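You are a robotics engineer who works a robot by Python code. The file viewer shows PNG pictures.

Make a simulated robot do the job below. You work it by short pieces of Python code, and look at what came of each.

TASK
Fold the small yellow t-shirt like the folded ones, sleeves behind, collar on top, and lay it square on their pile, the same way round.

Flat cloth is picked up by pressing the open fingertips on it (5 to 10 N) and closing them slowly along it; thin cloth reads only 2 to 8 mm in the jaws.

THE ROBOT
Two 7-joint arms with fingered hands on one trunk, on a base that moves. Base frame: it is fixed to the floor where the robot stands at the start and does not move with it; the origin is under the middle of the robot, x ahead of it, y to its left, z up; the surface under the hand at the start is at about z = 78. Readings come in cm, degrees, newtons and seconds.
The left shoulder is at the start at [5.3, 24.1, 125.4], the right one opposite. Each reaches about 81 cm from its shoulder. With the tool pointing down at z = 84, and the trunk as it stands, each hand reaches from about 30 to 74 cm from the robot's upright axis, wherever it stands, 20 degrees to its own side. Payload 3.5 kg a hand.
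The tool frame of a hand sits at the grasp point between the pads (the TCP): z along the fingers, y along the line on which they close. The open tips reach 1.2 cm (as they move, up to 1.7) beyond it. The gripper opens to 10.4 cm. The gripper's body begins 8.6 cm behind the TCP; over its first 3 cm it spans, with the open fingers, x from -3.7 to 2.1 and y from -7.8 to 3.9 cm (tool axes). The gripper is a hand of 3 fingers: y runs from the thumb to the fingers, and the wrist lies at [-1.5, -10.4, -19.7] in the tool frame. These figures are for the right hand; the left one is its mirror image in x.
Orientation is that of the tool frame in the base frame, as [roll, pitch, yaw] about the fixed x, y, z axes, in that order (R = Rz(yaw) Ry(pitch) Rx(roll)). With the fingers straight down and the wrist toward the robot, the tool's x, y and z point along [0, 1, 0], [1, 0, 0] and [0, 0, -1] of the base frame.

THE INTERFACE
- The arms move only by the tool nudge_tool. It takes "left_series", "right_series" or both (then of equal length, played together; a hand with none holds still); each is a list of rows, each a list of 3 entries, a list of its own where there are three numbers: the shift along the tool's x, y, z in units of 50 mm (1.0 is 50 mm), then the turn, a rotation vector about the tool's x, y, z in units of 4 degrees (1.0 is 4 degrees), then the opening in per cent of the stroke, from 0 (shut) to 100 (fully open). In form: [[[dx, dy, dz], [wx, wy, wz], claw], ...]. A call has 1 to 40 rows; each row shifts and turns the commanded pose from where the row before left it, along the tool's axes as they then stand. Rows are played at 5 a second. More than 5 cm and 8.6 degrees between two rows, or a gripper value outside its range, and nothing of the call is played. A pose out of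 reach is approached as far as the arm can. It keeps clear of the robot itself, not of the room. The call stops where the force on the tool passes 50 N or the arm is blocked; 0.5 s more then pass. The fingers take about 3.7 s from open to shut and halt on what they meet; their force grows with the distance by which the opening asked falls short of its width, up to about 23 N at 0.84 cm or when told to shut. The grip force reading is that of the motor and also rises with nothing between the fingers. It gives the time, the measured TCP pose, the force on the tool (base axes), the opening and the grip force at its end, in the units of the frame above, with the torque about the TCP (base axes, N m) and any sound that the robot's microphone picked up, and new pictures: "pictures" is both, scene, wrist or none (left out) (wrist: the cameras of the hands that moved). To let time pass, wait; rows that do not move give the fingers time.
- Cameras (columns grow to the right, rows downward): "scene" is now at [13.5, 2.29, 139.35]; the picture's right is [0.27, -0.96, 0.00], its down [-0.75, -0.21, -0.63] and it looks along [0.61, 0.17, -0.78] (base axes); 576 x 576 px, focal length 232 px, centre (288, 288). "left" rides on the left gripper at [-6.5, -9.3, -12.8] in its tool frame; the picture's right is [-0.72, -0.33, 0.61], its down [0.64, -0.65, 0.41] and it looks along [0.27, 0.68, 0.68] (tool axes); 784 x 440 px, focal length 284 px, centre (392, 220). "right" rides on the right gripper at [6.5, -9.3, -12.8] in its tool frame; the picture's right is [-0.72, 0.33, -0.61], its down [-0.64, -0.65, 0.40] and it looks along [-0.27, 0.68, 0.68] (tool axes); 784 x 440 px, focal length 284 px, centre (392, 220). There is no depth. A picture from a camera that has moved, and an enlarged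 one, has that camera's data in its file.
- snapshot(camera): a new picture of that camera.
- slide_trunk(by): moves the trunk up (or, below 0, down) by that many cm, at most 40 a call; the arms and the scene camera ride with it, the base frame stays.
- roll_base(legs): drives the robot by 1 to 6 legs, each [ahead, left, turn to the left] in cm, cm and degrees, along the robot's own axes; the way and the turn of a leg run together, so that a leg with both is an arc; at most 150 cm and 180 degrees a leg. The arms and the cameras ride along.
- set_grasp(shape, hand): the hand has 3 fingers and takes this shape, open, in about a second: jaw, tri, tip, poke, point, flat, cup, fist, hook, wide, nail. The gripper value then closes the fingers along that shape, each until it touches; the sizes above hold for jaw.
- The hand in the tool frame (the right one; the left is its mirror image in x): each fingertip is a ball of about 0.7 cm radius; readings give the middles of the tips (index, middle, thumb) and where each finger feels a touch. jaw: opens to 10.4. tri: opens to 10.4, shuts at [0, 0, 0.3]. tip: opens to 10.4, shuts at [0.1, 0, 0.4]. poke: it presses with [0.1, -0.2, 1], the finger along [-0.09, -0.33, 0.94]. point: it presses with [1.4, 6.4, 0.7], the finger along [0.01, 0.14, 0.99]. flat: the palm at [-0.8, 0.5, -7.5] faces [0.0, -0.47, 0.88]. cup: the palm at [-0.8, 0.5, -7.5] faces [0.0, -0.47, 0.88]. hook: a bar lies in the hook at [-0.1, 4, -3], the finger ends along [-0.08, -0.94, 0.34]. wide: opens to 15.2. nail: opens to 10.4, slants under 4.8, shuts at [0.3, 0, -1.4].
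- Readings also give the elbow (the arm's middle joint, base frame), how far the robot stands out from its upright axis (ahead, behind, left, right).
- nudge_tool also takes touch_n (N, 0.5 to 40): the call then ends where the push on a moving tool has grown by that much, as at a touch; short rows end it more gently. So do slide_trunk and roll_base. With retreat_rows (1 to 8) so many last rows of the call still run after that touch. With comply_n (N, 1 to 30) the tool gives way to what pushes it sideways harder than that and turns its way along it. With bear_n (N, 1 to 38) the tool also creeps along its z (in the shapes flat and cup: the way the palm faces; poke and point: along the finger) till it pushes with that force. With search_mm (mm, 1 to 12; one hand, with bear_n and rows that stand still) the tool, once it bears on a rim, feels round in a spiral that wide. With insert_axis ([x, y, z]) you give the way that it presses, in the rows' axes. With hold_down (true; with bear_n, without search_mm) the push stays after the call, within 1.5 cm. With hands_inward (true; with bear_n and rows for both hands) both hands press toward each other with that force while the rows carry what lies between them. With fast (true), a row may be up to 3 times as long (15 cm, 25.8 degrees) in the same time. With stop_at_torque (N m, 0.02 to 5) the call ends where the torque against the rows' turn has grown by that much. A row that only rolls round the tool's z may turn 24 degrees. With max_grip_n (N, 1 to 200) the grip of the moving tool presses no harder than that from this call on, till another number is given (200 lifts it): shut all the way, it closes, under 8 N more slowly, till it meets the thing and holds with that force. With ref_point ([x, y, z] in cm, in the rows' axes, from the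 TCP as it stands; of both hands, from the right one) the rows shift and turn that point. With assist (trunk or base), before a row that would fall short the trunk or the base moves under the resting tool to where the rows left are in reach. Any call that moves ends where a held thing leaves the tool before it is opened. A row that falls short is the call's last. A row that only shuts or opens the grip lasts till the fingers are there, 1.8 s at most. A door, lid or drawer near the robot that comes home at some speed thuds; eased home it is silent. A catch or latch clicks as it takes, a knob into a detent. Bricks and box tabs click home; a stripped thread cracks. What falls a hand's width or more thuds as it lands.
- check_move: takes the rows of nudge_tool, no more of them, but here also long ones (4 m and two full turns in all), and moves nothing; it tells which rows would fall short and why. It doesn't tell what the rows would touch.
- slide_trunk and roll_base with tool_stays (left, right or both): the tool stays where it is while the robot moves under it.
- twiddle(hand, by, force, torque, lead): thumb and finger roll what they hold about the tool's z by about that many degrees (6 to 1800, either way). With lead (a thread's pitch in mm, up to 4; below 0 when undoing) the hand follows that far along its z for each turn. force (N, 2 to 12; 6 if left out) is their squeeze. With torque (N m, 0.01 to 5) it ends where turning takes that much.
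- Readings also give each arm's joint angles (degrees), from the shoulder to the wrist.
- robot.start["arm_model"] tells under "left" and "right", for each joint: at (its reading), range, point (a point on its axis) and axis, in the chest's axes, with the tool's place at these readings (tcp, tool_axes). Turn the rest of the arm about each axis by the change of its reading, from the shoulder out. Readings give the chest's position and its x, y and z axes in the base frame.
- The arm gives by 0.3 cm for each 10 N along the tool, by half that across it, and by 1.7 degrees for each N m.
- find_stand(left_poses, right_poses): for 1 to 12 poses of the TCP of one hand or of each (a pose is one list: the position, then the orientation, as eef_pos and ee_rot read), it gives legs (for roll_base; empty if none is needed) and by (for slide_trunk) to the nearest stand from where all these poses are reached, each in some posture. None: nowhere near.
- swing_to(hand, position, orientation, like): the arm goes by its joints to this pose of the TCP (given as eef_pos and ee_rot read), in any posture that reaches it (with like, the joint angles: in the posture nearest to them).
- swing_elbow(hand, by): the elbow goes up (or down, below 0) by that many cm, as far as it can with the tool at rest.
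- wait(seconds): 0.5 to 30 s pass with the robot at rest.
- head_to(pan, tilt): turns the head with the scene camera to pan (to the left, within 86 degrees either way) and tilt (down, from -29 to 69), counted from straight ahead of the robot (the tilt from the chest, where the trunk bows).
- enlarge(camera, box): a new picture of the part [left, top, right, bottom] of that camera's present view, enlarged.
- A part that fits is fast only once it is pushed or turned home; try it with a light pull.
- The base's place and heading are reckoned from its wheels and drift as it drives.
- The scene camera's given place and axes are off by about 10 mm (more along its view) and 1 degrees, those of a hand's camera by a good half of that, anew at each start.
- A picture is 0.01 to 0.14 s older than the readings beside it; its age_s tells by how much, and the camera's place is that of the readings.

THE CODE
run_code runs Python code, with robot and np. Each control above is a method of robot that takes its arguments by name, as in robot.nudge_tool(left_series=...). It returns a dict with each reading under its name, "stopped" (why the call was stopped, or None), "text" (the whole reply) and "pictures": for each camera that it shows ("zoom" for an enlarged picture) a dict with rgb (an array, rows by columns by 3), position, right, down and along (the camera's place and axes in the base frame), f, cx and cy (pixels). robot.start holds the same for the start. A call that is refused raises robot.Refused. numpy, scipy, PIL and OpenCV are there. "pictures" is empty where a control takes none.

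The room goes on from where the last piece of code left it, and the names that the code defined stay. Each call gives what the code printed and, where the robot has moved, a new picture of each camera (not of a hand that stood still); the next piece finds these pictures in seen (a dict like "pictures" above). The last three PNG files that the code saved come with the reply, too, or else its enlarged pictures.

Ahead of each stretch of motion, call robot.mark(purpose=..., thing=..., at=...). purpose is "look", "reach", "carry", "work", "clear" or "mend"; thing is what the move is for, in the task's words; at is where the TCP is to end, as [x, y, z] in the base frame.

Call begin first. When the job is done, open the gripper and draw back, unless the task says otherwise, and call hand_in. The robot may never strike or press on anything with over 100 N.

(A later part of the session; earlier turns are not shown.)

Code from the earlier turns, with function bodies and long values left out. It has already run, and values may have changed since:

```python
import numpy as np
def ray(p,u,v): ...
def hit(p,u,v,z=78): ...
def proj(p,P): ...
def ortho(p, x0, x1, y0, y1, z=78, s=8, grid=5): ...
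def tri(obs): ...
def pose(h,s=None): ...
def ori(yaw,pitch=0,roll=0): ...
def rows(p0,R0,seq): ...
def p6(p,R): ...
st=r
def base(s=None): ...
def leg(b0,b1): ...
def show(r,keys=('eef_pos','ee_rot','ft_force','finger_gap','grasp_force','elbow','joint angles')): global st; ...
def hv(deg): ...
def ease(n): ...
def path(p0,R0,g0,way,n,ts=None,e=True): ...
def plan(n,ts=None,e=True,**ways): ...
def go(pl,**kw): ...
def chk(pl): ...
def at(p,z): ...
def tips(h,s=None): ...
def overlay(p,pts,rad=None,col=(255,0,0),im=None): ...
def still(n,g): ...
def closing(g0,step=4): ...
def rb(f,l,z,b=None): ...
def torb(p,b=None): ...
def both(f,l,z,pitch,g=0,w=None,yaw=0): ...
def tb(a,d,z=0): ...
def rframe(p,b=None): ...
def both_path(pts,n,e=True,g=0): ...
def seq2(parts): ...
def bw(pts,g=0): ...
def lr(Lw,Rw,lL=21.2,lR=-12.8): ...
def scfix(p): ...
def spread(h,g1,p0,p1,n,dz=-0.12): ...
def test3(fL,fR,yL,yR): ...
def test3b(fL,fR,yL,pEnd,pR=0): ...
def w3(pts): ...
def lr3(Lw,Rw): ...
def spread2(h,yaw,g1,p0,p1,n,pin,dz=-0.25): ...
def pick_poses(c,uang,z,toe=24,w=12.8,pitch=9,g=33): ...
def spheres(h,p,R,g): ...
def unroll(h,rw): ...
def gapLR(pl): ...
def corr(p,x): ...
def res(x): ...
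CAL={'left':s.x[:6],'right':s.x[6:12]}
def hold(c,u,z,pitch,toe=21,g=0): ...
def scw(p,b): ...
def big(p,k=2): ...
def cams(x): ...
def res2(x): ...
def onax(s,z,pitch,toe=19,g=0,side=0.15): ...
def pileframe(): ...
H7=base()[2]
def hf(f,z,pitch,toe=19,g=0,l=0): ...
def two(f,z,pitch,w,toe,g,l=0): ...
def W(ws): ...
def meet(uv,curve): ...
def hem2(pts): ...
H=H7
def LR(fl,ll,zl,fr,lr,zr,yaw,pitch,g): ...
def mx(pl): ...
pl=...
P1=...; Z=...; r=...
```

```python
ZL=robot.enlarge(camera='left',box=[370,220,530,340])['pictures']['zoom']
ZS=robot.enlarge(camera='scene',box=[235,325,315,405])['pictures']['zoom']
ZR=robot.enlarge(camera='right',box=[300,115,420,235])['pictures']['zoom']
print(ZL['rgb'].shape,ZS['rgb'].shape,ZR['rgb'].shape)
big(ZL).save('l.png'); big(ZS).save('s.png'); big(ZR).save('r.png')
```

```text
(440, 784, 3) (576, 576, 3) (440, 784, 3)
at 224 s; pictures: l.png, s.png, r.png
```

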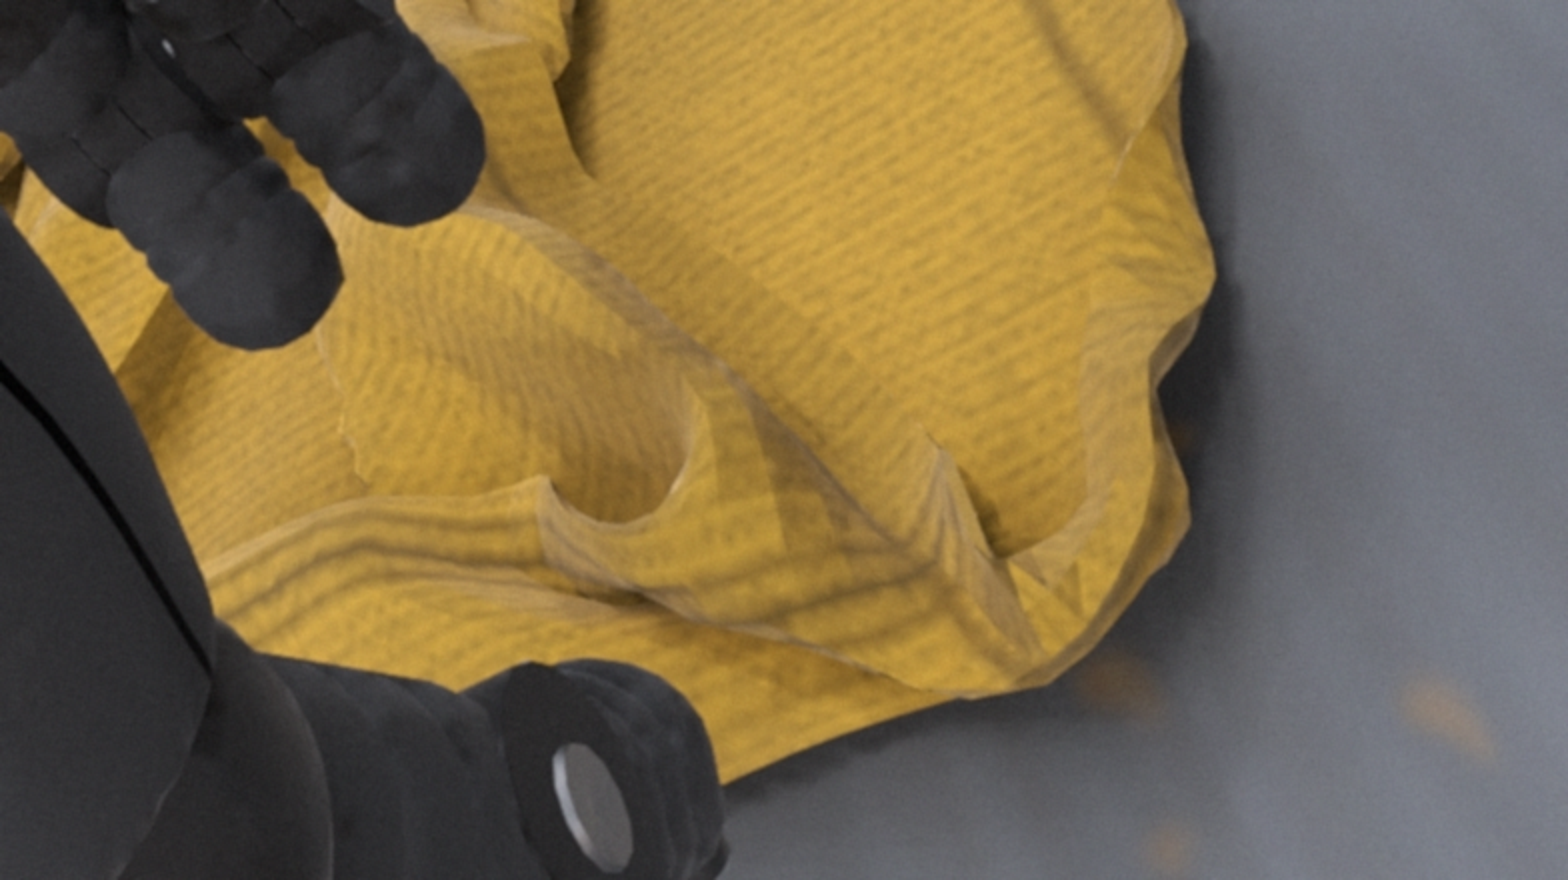

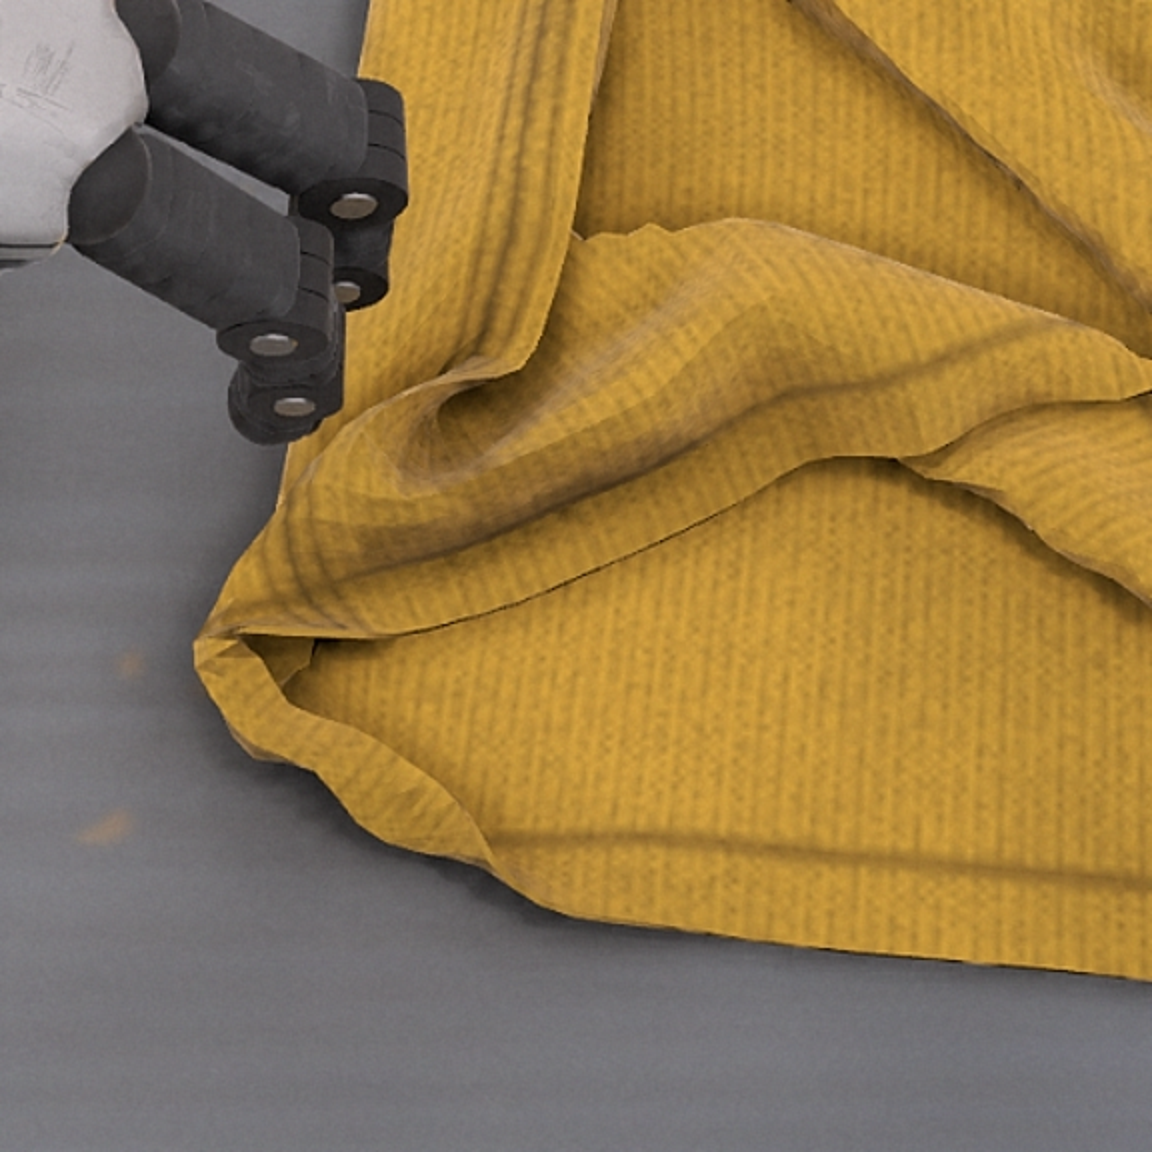

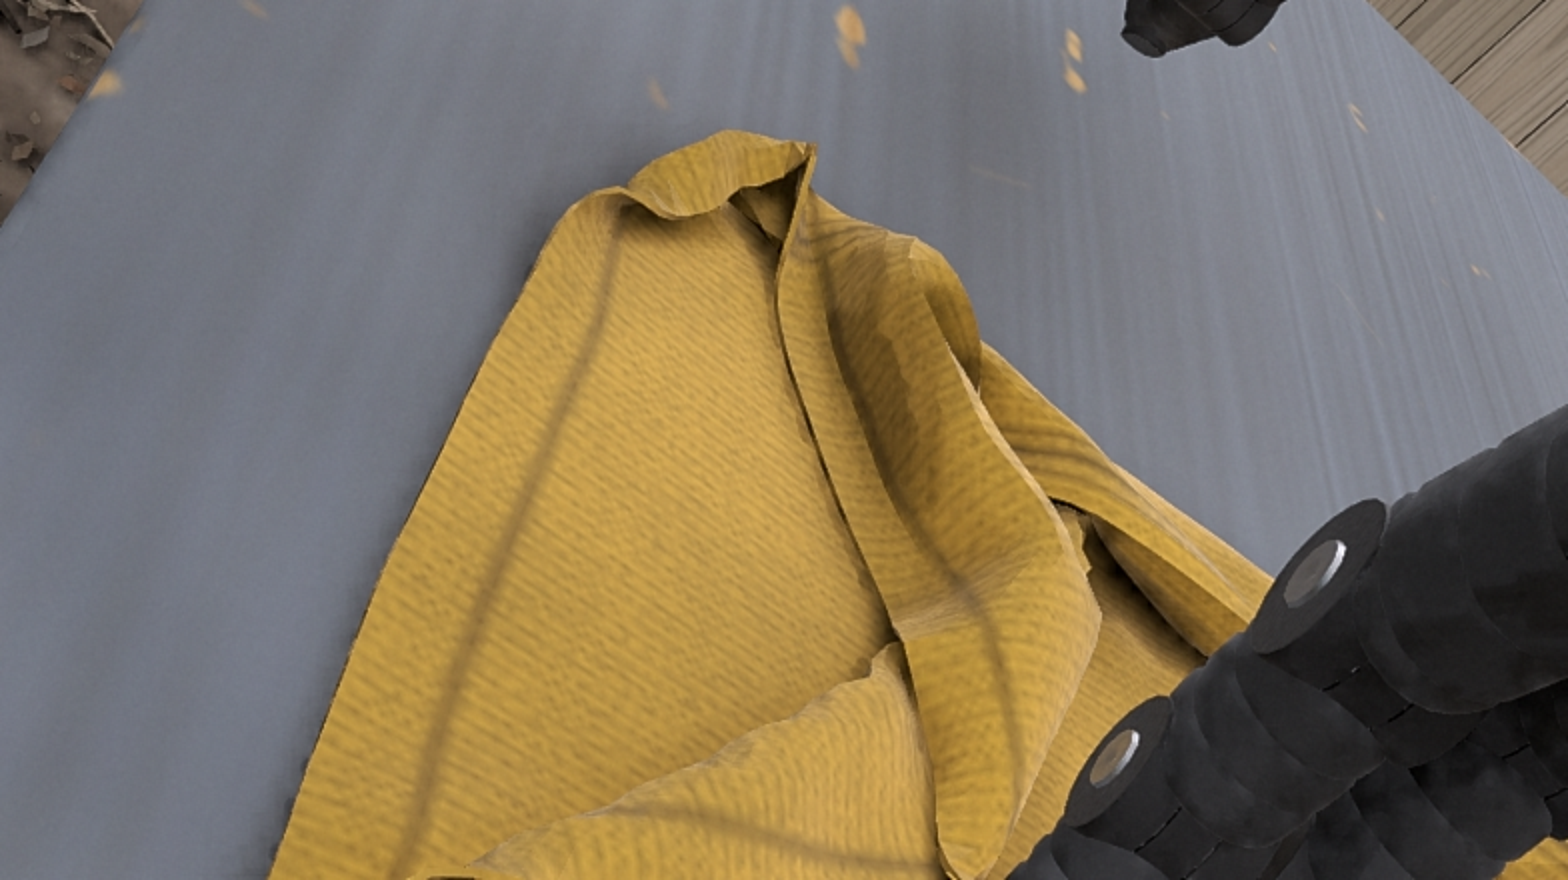

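```python
cS=rframe(corr(ZS,CAL['scene'])); cL=rframe(corr(ZL,CAL['left'])); cR=rframe(corr(ZR,CAL['right']))
np.set_printoptions(precision=2,suppress=True)
print('seam x hem',tri([(cS,312/2,590/2),(cL,932/2,572/2),(cR,815/2,235/2)]))
print('peak',tri([(cS,200/2,645/2),(cL,1035/2,665/2),(cR,814/2,146/2)]))
print('flap kink',tri([(cS,523/2,370/2),(cL,545/2,480/2)]))
print('front curl',tri([(cS,495/2,865/2),(cL,1175/2,70/2),(cR,570/2,205/2)]))
fS=rframe(corr(Z,CAL['scene'])); fR=rframe(corr(P1['right'],CAL['right'])); fL=rframe(corr(P1['left'],CAL['left']))
u=proj(fS,[35.7,-18.4,79])[0]
print('right corner',tri([(fS,*u),(fR,635/2,666/2),(fL,836/2,268/2)]))
ZR2=robot.enlarge(camera='right',box=[260,240,400,350])['pictures']['zoom']
big(ZR2).save('r.png')
ZS2=robot.enlarge(camera='scene',box=[310,325,390,405])['pictures']['zoom']
big(ZS2).save('s.png')
print(st['left_fingertips'],st['right_fingertips'])
```

```text
seam x hem (array([35.69,  9.84, 79.17]), [0.13935323256731189, 0.15260984088303184, 0.28414383504283136])
peak (array([34.67, 11.5 , 79.8 ]), [0.16442881685021957, 0.24163395017901296, 0.11104535862073554])
flap kink (array([39.98,  6.7 , 79.54]), [0.056678379284299675, 0.05667837928429059])
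front curl (array([31.4 ,  5.79, 78.85]), [0.423552095316612, 0.29980180366675735, 0.5362757876082266])
right corner (array([ 35.84, -18.45,  79.  ]), [0.14353233432769244, 0.1273673717879278, 0.26470544468156587])
[[-0.62, 2.72, 0.41], [1.11, 2.7, 0.36], [0.07, -2.74, 0.29]] [[0.67, 2.75, 0.46], [-1.1, 2.7, 0.43], [0.0, -2.7, 0.27]]
at 224 s; pictures: r.png, s.png
```

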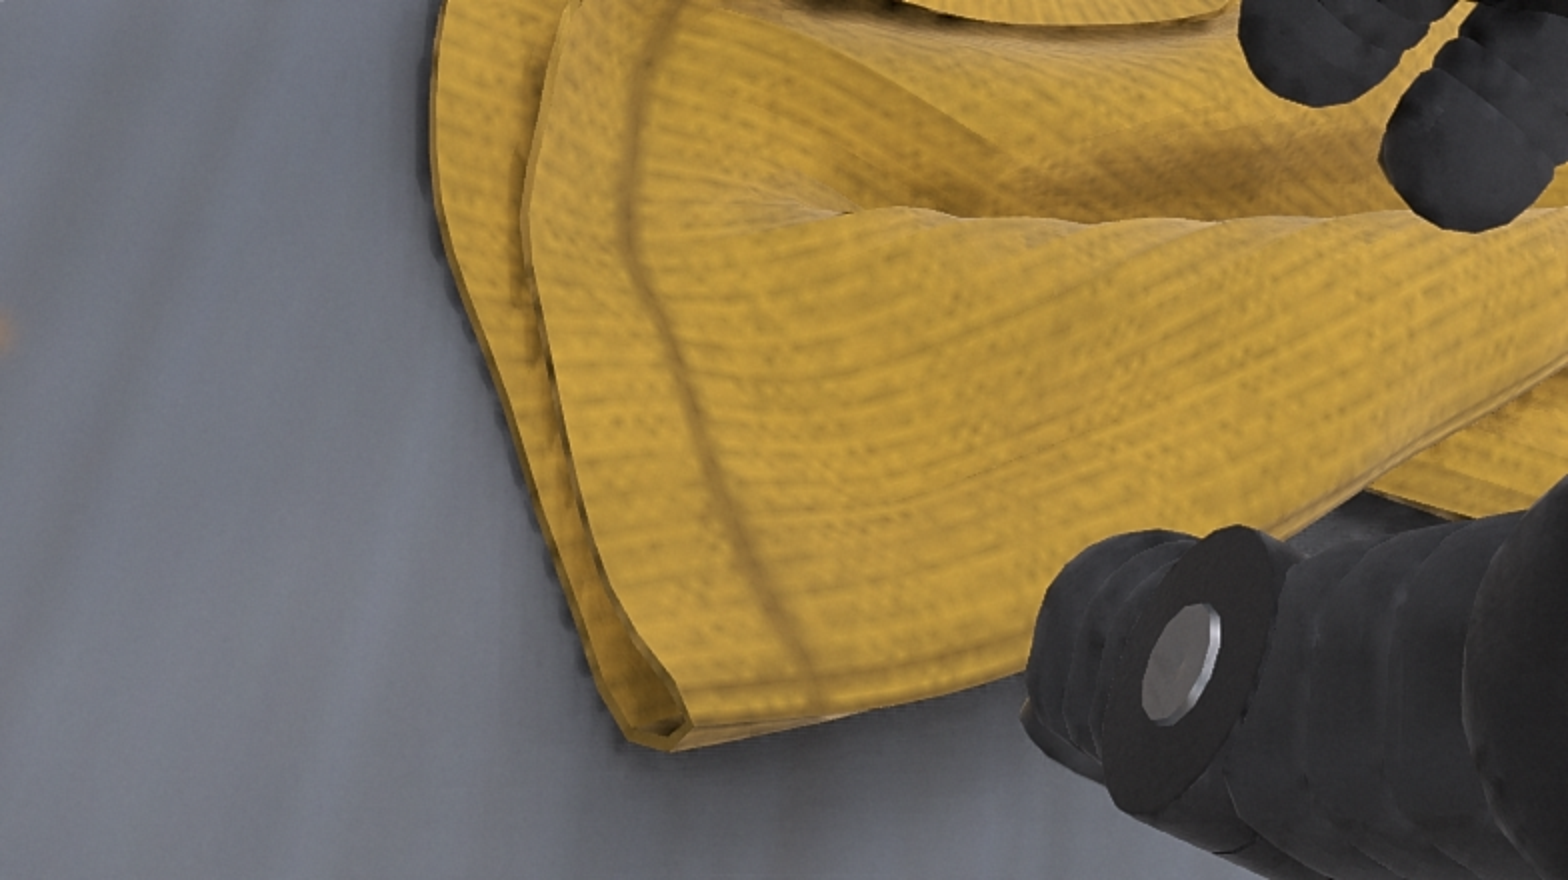

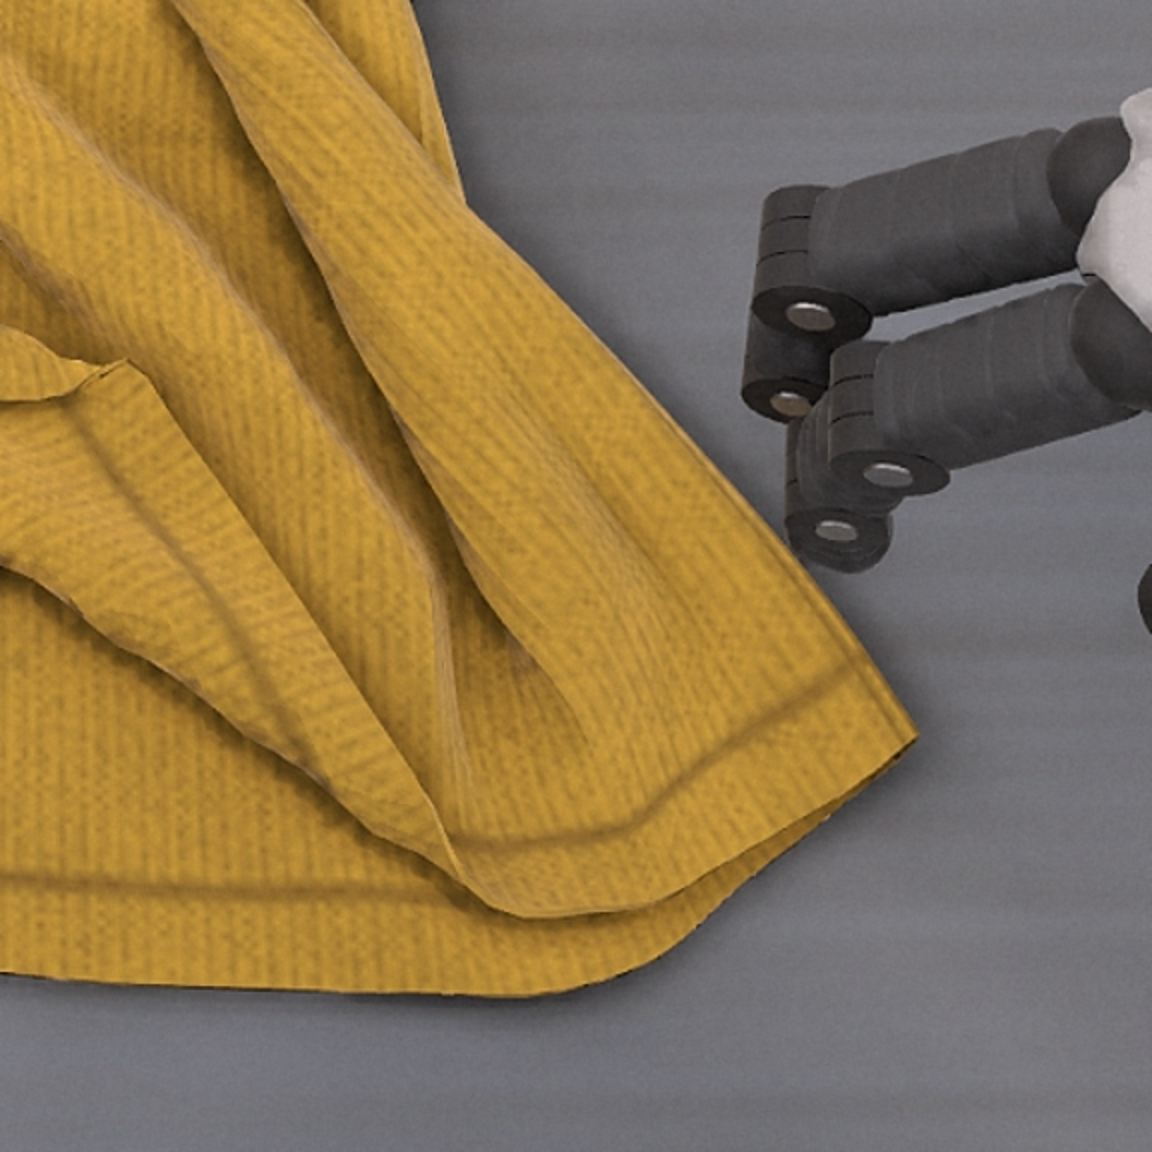

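```python
gl=(rb(37.1,8.6,79.8),ori(H-90,0),27); gr=(rb(37.1,-16.4,79.9),ori(H+122,4),27)
up=lambda w,dz:(w[0]+np.array([0,0,dz]),w[1],w[2])
pl=plan(13,ts=[0,.7,1],left=[up(gl,2.8),gl],right=[up(gr,2.5),gr])
r=robot.check_move(**pl); print(r['text'],mx(pl))
if 'short' not in r['text']:
    robot.mark(purpose='reach',thing='hem corners of the yellow t-shirt',at=list(gl[0]))
    r=go(pl,pictures='both')
    P2=r['pictures']
    big(robot.enlarge(camera='left',box=[350,200,530,330])['pictures']['zoom']).save('l.png')
    big(robot.enlarge(camera='right',box=[280,190,480,340])['pictures']['zoom']).save('r.png')
    big(robot.enlarge(camera='scene',box=[230,290,390,410])['pictures']['zoom']).save('s.png')
```

```text
every row is in reach
left fingertips at the last pose, as now bent (base frame): [[104.0, -10.6, 79.4], [103.9, -8.9, 79.4], [98.5, -10.3, 79.5]]
right fingertips at the last pose, as now bent (base frame): [[124.3, -11.0, 79.7], [123.4, -9.6, 79.7], [128.4, -7.4, 79.4]] {'left_series': (np.float64(0.8), np.float64(2.2), 13), 'right_series': (np.float64(0.8), np.float64(6.2), 13)}
stopped: None | t 226.5 | base [111.86, -46.79, 93.2] | trunk [-30.8, 44.6] | chest [111.73, -42.21, 121.34] | out [50.0, 24.0, 43.0, 50.0]
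  left {'eef_pos': [101.24, -10.2, 79.74], 'ee_rot': [179.9, 0.0, 93.5], 'ft_force': [0.8, -0.5, 0.2], 'finger_gap': 2.8, 'grasp_force': 0.0, 'elbow': [74.5, -14.2, 121.8], 'joint angles': [103.3, 25.7, -145.8, 107.7, -36.6, 2.4, 109.9]}
  right {'eef_pos': [126.18, -8.96, 79.83], 'ee_rot': [175.9, -0.5, -54.6], 'ft_force': [0.0, 1.0, -0.1], 'finger_gap': 2.8, 'grasp_force': 0.1, 'elbow': [152.6, -22.0, 102.6], 'joint angles': [44.1, 40.6, -56.6, 92.5, 93.5, -81.2, -85.6]}
  extra {"left joints allow a turn about the tool's z of": [280.0, 0.0], "right joints allow a turn about the tool's z of": [190.0, -130.0]}
at 227 s; pictures: scene, right, left, l.png, r.png, s.png
```

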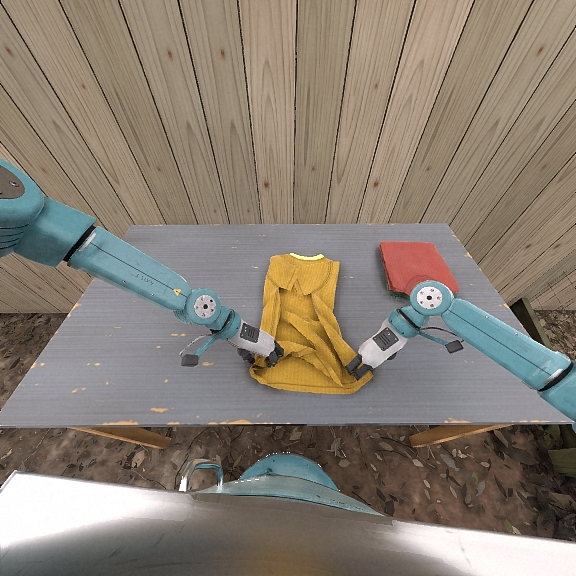

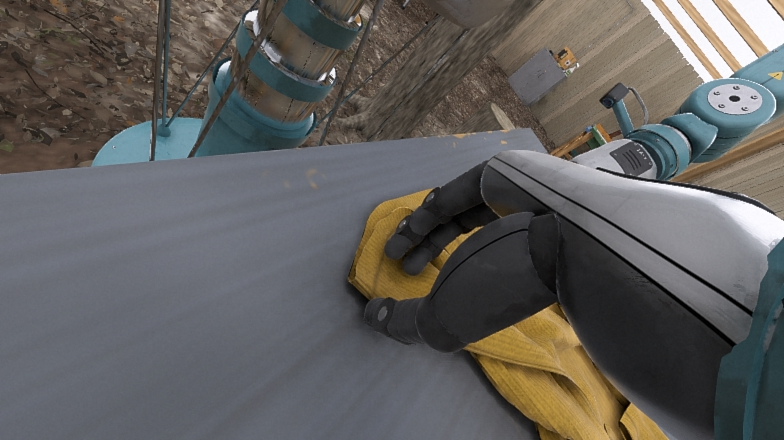

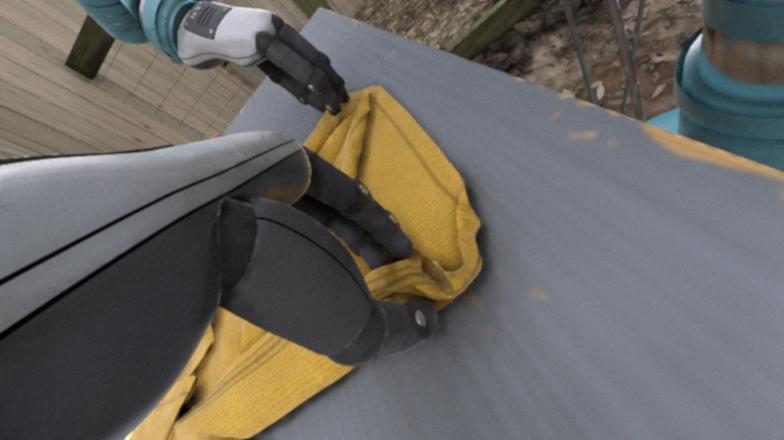

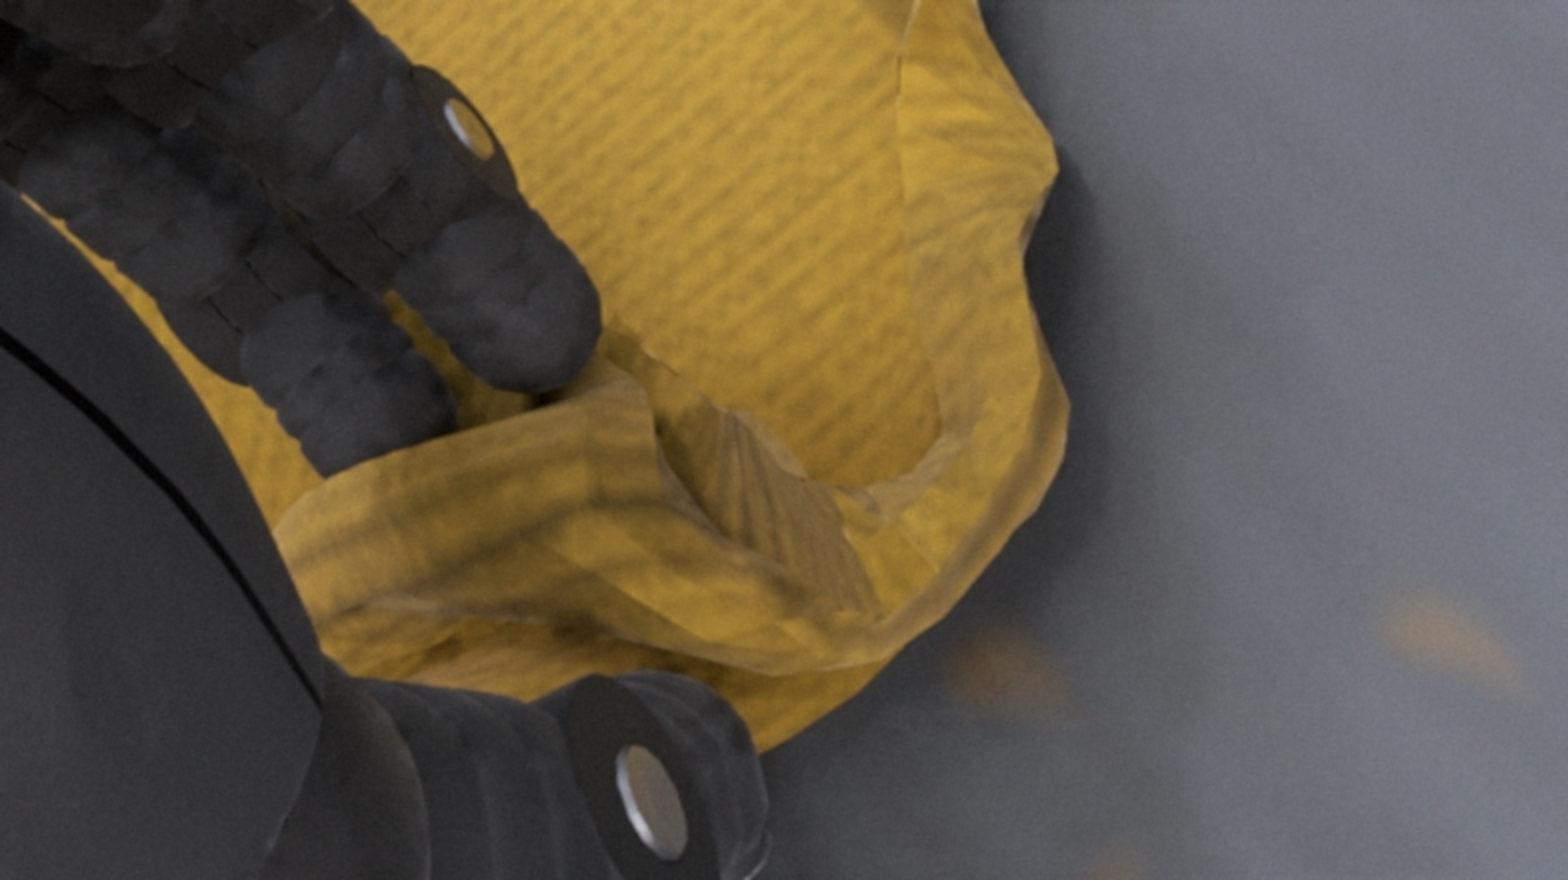

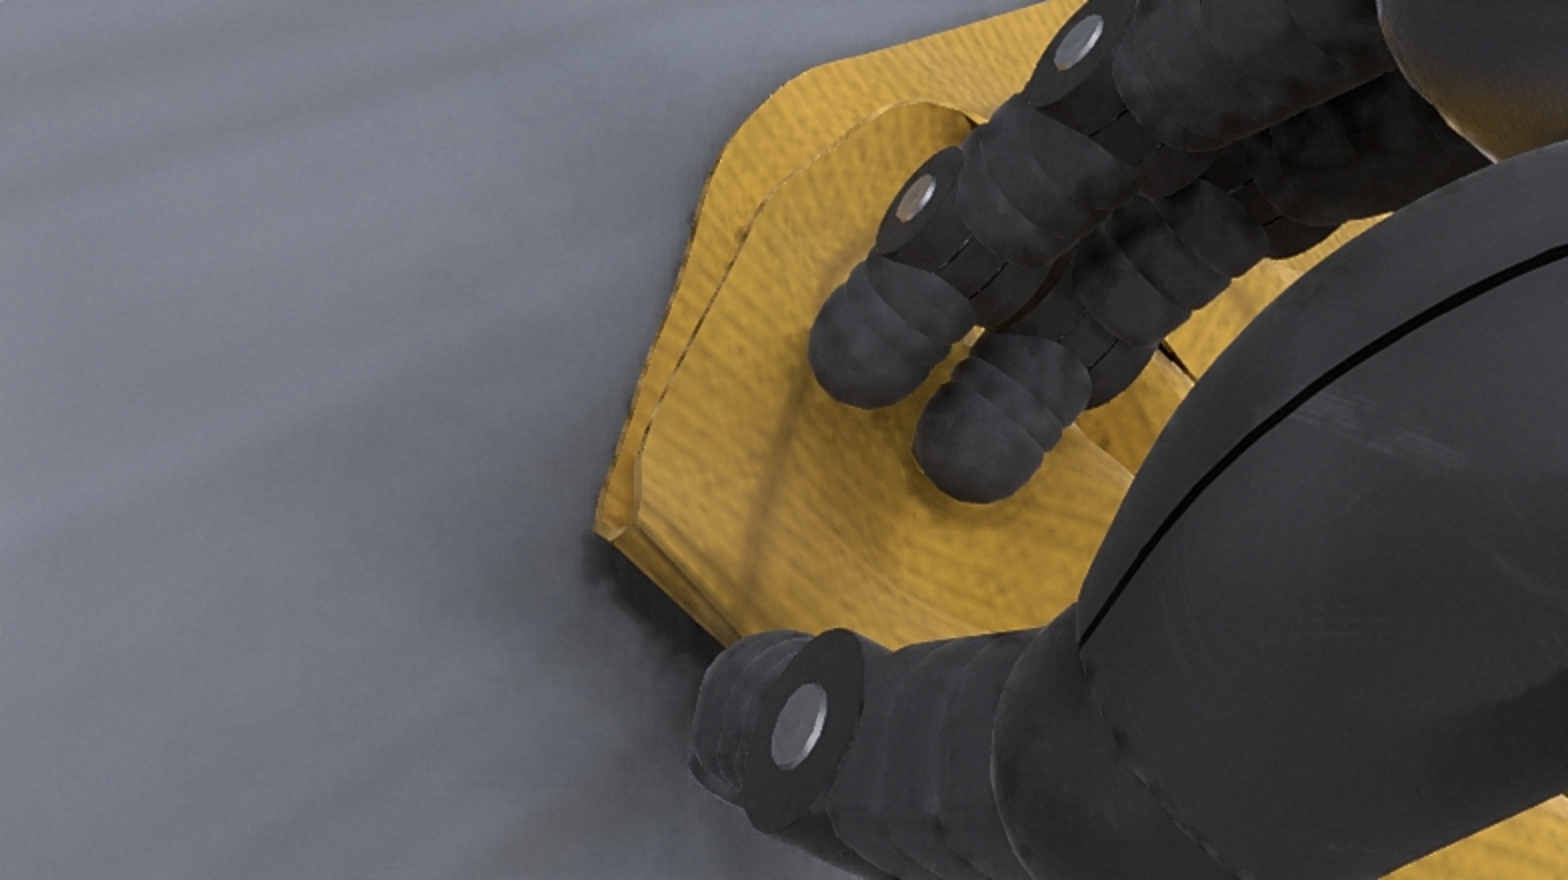

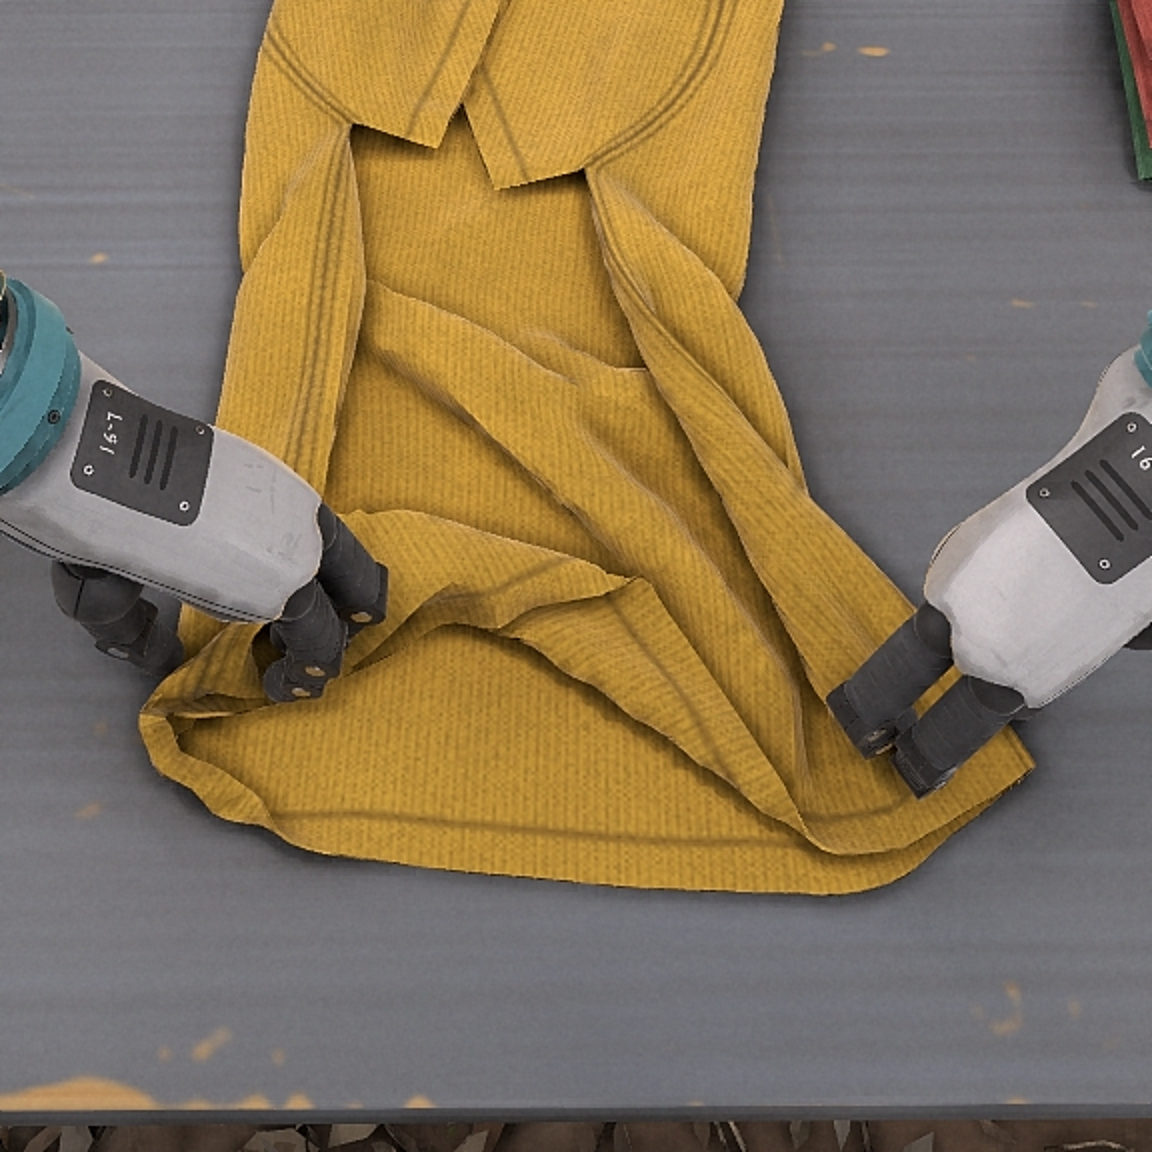

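```python
r=go({'left_series':closing(27,3)},max_grip_n=11)
r=go({'right_series':still(6,27)},bear_n=6)
r=go({'right_series':closing(27,3)},bear_n=6,max_grip_n=11)
pl=plan(7,left=[(rb(36.5,10.3,83),ori(H-92,3),0)],right=[(rb(36.8,-16.4,82.5),ori(H+112,4),0)])
robot.mark(purpose='mend',thing='hem of the yellow t-shirt',at=list(rb(35,14.5,83)))
r=go(pl,pictures='both')
P2=r['pictures']
big(robot.enlarge(camera='left',box=[330,180,570,360])['pictures']['zoom']).save('l.png')
big(robot.enlarge(camera='right',box=[260,190,500,370])['pictures']['zoom']).save('r.png')
big(robot.enlarge(camera='scene',box=[230,270,390,410])['pictures']['zoom']).save('s.png')
```

```text
stopped: None | t 228.7 | base [111.86, -46.79, 93.2] | trunk [-30.8, 44.6] | chest [111.73, -42.21, 121.34] | out [50.0, 24.0, 43.0, 50.0]
  left {'eef_pos': [101.23, -10.2, 79.74], 'ee_rot': [179.9, 0.0, 93.5], 'ft_force': [0.7, 0.0, 0.4], 'finger_gap': 1.05, 'grasp_force': 11.3, 'elbow': [74.6, -14.2, 121.8], 'joint angles': [103.3, 25.7, -145.9, 107.8, -36.6, 2.4, 109.9]}
  right {'eef_pos': [126.18, -8.95, 79.86], 'ee_rot': [175.9, -0.5, -54.6], 'ft_force': [0.1, 0.8, -0.2], 'finger_gap': 2.8, 'grasp_force': 0.1, 'elbow': [152.6, -22.0, 102.6], 'joint angles': [44.1, 40.6, -56.5, 92.5, 93.5, -81.2, -85.6]}
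  extra {'left_mean force': [0.6, -0.3, 0.38], 'right_mean force': [-0.05, 0.99, -0.09], "left joints allow a turn about the tool's z of": [280.0, 0.0]}
stopped: None | t 230.2 | base [111.86, -46.78, 93.2] | trunk [-30.8, 44.6] | chest [111.72, -42.23, 121.34] | out [50.0, 24.0, 43.0, 50.0]
  left {'eef_pos': [101.22, -10.22, 79.74], 'ee_rot': [179.9, 0.0, 93.5], 'ft_force': [0.6, -0.3, 0.0], 'finger_gap': 0.8, 'grasp_force': 11.1, 'elbow': [74.5, -14.2, 121.8], 'joint angles': [103.3, 25.7, -145.9, 107.7, -36.6, 2.4, 109.9]}
  right {'eef_pos': [126.14, -8.91, 79.34], 'ee_rot': [176.2, -0.3, -54.7], 'ft_force': [0.2, 0.9, 3.9], 'finger_gap': 2.9, 'grasp_force': 0.0, 'elbow': [152.5, -22.1, 102.4], 'joint angles': [43.8, 40.3, -56.7, 92.0, 92.9, -80.7, -86.0]}
  extra {'left_mean force': [0.66, -0.33, 0.39], 'right_mean force': [0.46, 1.16, 3.25], 'right_touch': [None, None, [0.38, -2.46, 1.2]], "right joints allow a turn about the tool's z of": [190.0, -130.0]}
stopped: None | t 233.6 | base [111.86, -46.78, 93.2] | trunk [-30.8, 44.6] | chest [111.73, -42.24, 121.35] | out [50.0, 24.0, 43.0, 49.0]
  left {'eef_pos': [101.22, -10.22, 79.76], 'ee_rot': [179.9, 0.0, 93.5], 'ft_force': [0.1, -0.2, 0.5], 'finger_gap': 0.8, 'grasp_force': 10.6, 'elbow': [74.6, -14.2, 121.8], 'joint angles': [103.3, 25.7, -145.9, 107.8, -36.6, 2.4, 109.9]}
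  right {'eef_pos': [126.12, -8.92, 79.37], 'ee_rot': [176.0, -0.3, -54.7], 'ft_force': [-0.3, 0.2, 5.5], 'finger_gap': 0.0, 'grasp_force': 11.2, 'elbow': [152.5, -22.1, 102.4], 'joint angles': [43.7, 40.3, -56.6, 91.9, 93.0, -80.8, -86.2]}
  extra {'left_mean force': [0.61, -0.34, 0.38], 'right_mean force': [-0.17, 0.34, 6.1], 'right_touch': [None, None, [0.38, -1.19, 1.3]], "right joints allow a turn about the tool's z of": [190.0, -130.0]}
stopped: None | t 235.4 | base [111.86, -46.78, 93.2] | trunk [-30.8, 44.6] | chest [111.74, -42.2, 121.34] | out [48.0, 24.0, 47.0, 52.0]
  left {'eef_pos': [99.57, -10.87, 83.03], 'ee_rot': [177.2, -0.1, 91.1], 'ft_force': [0.8, 0.0, -0.2], 'finger_gap': 0.8, 'grasp_force': 11.4, 'elbow': [70.8, -16.3, 123.1], 'joint angles': [106.6, 34.0, -143.6, 112.5, -38.0, 8.1, 106.0]}
  right {'eef_pos': [126.21, -9.14, 82.25], 'ee_rot': [176.0, -0.2, -64.7], 'ft_force': [-0.3, 0.8, -0.9], 'finger_gap': 0.0, 'grasp_force': 11.4, 'elbow': [154.7, -23.5, 103.3], 'joint angles': [41.7, 45.3, -53.2, 100.9, 92.9, -75.9, -74.2]}
  extra {"left joints allow a turn about the tool's z of": [270.0, 0.0], "right joints allow a turn about the tool's z of": [170.0, -150.0]}
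at 236 s; pictures: scene, right, left, l.png, r.png, s.png
```

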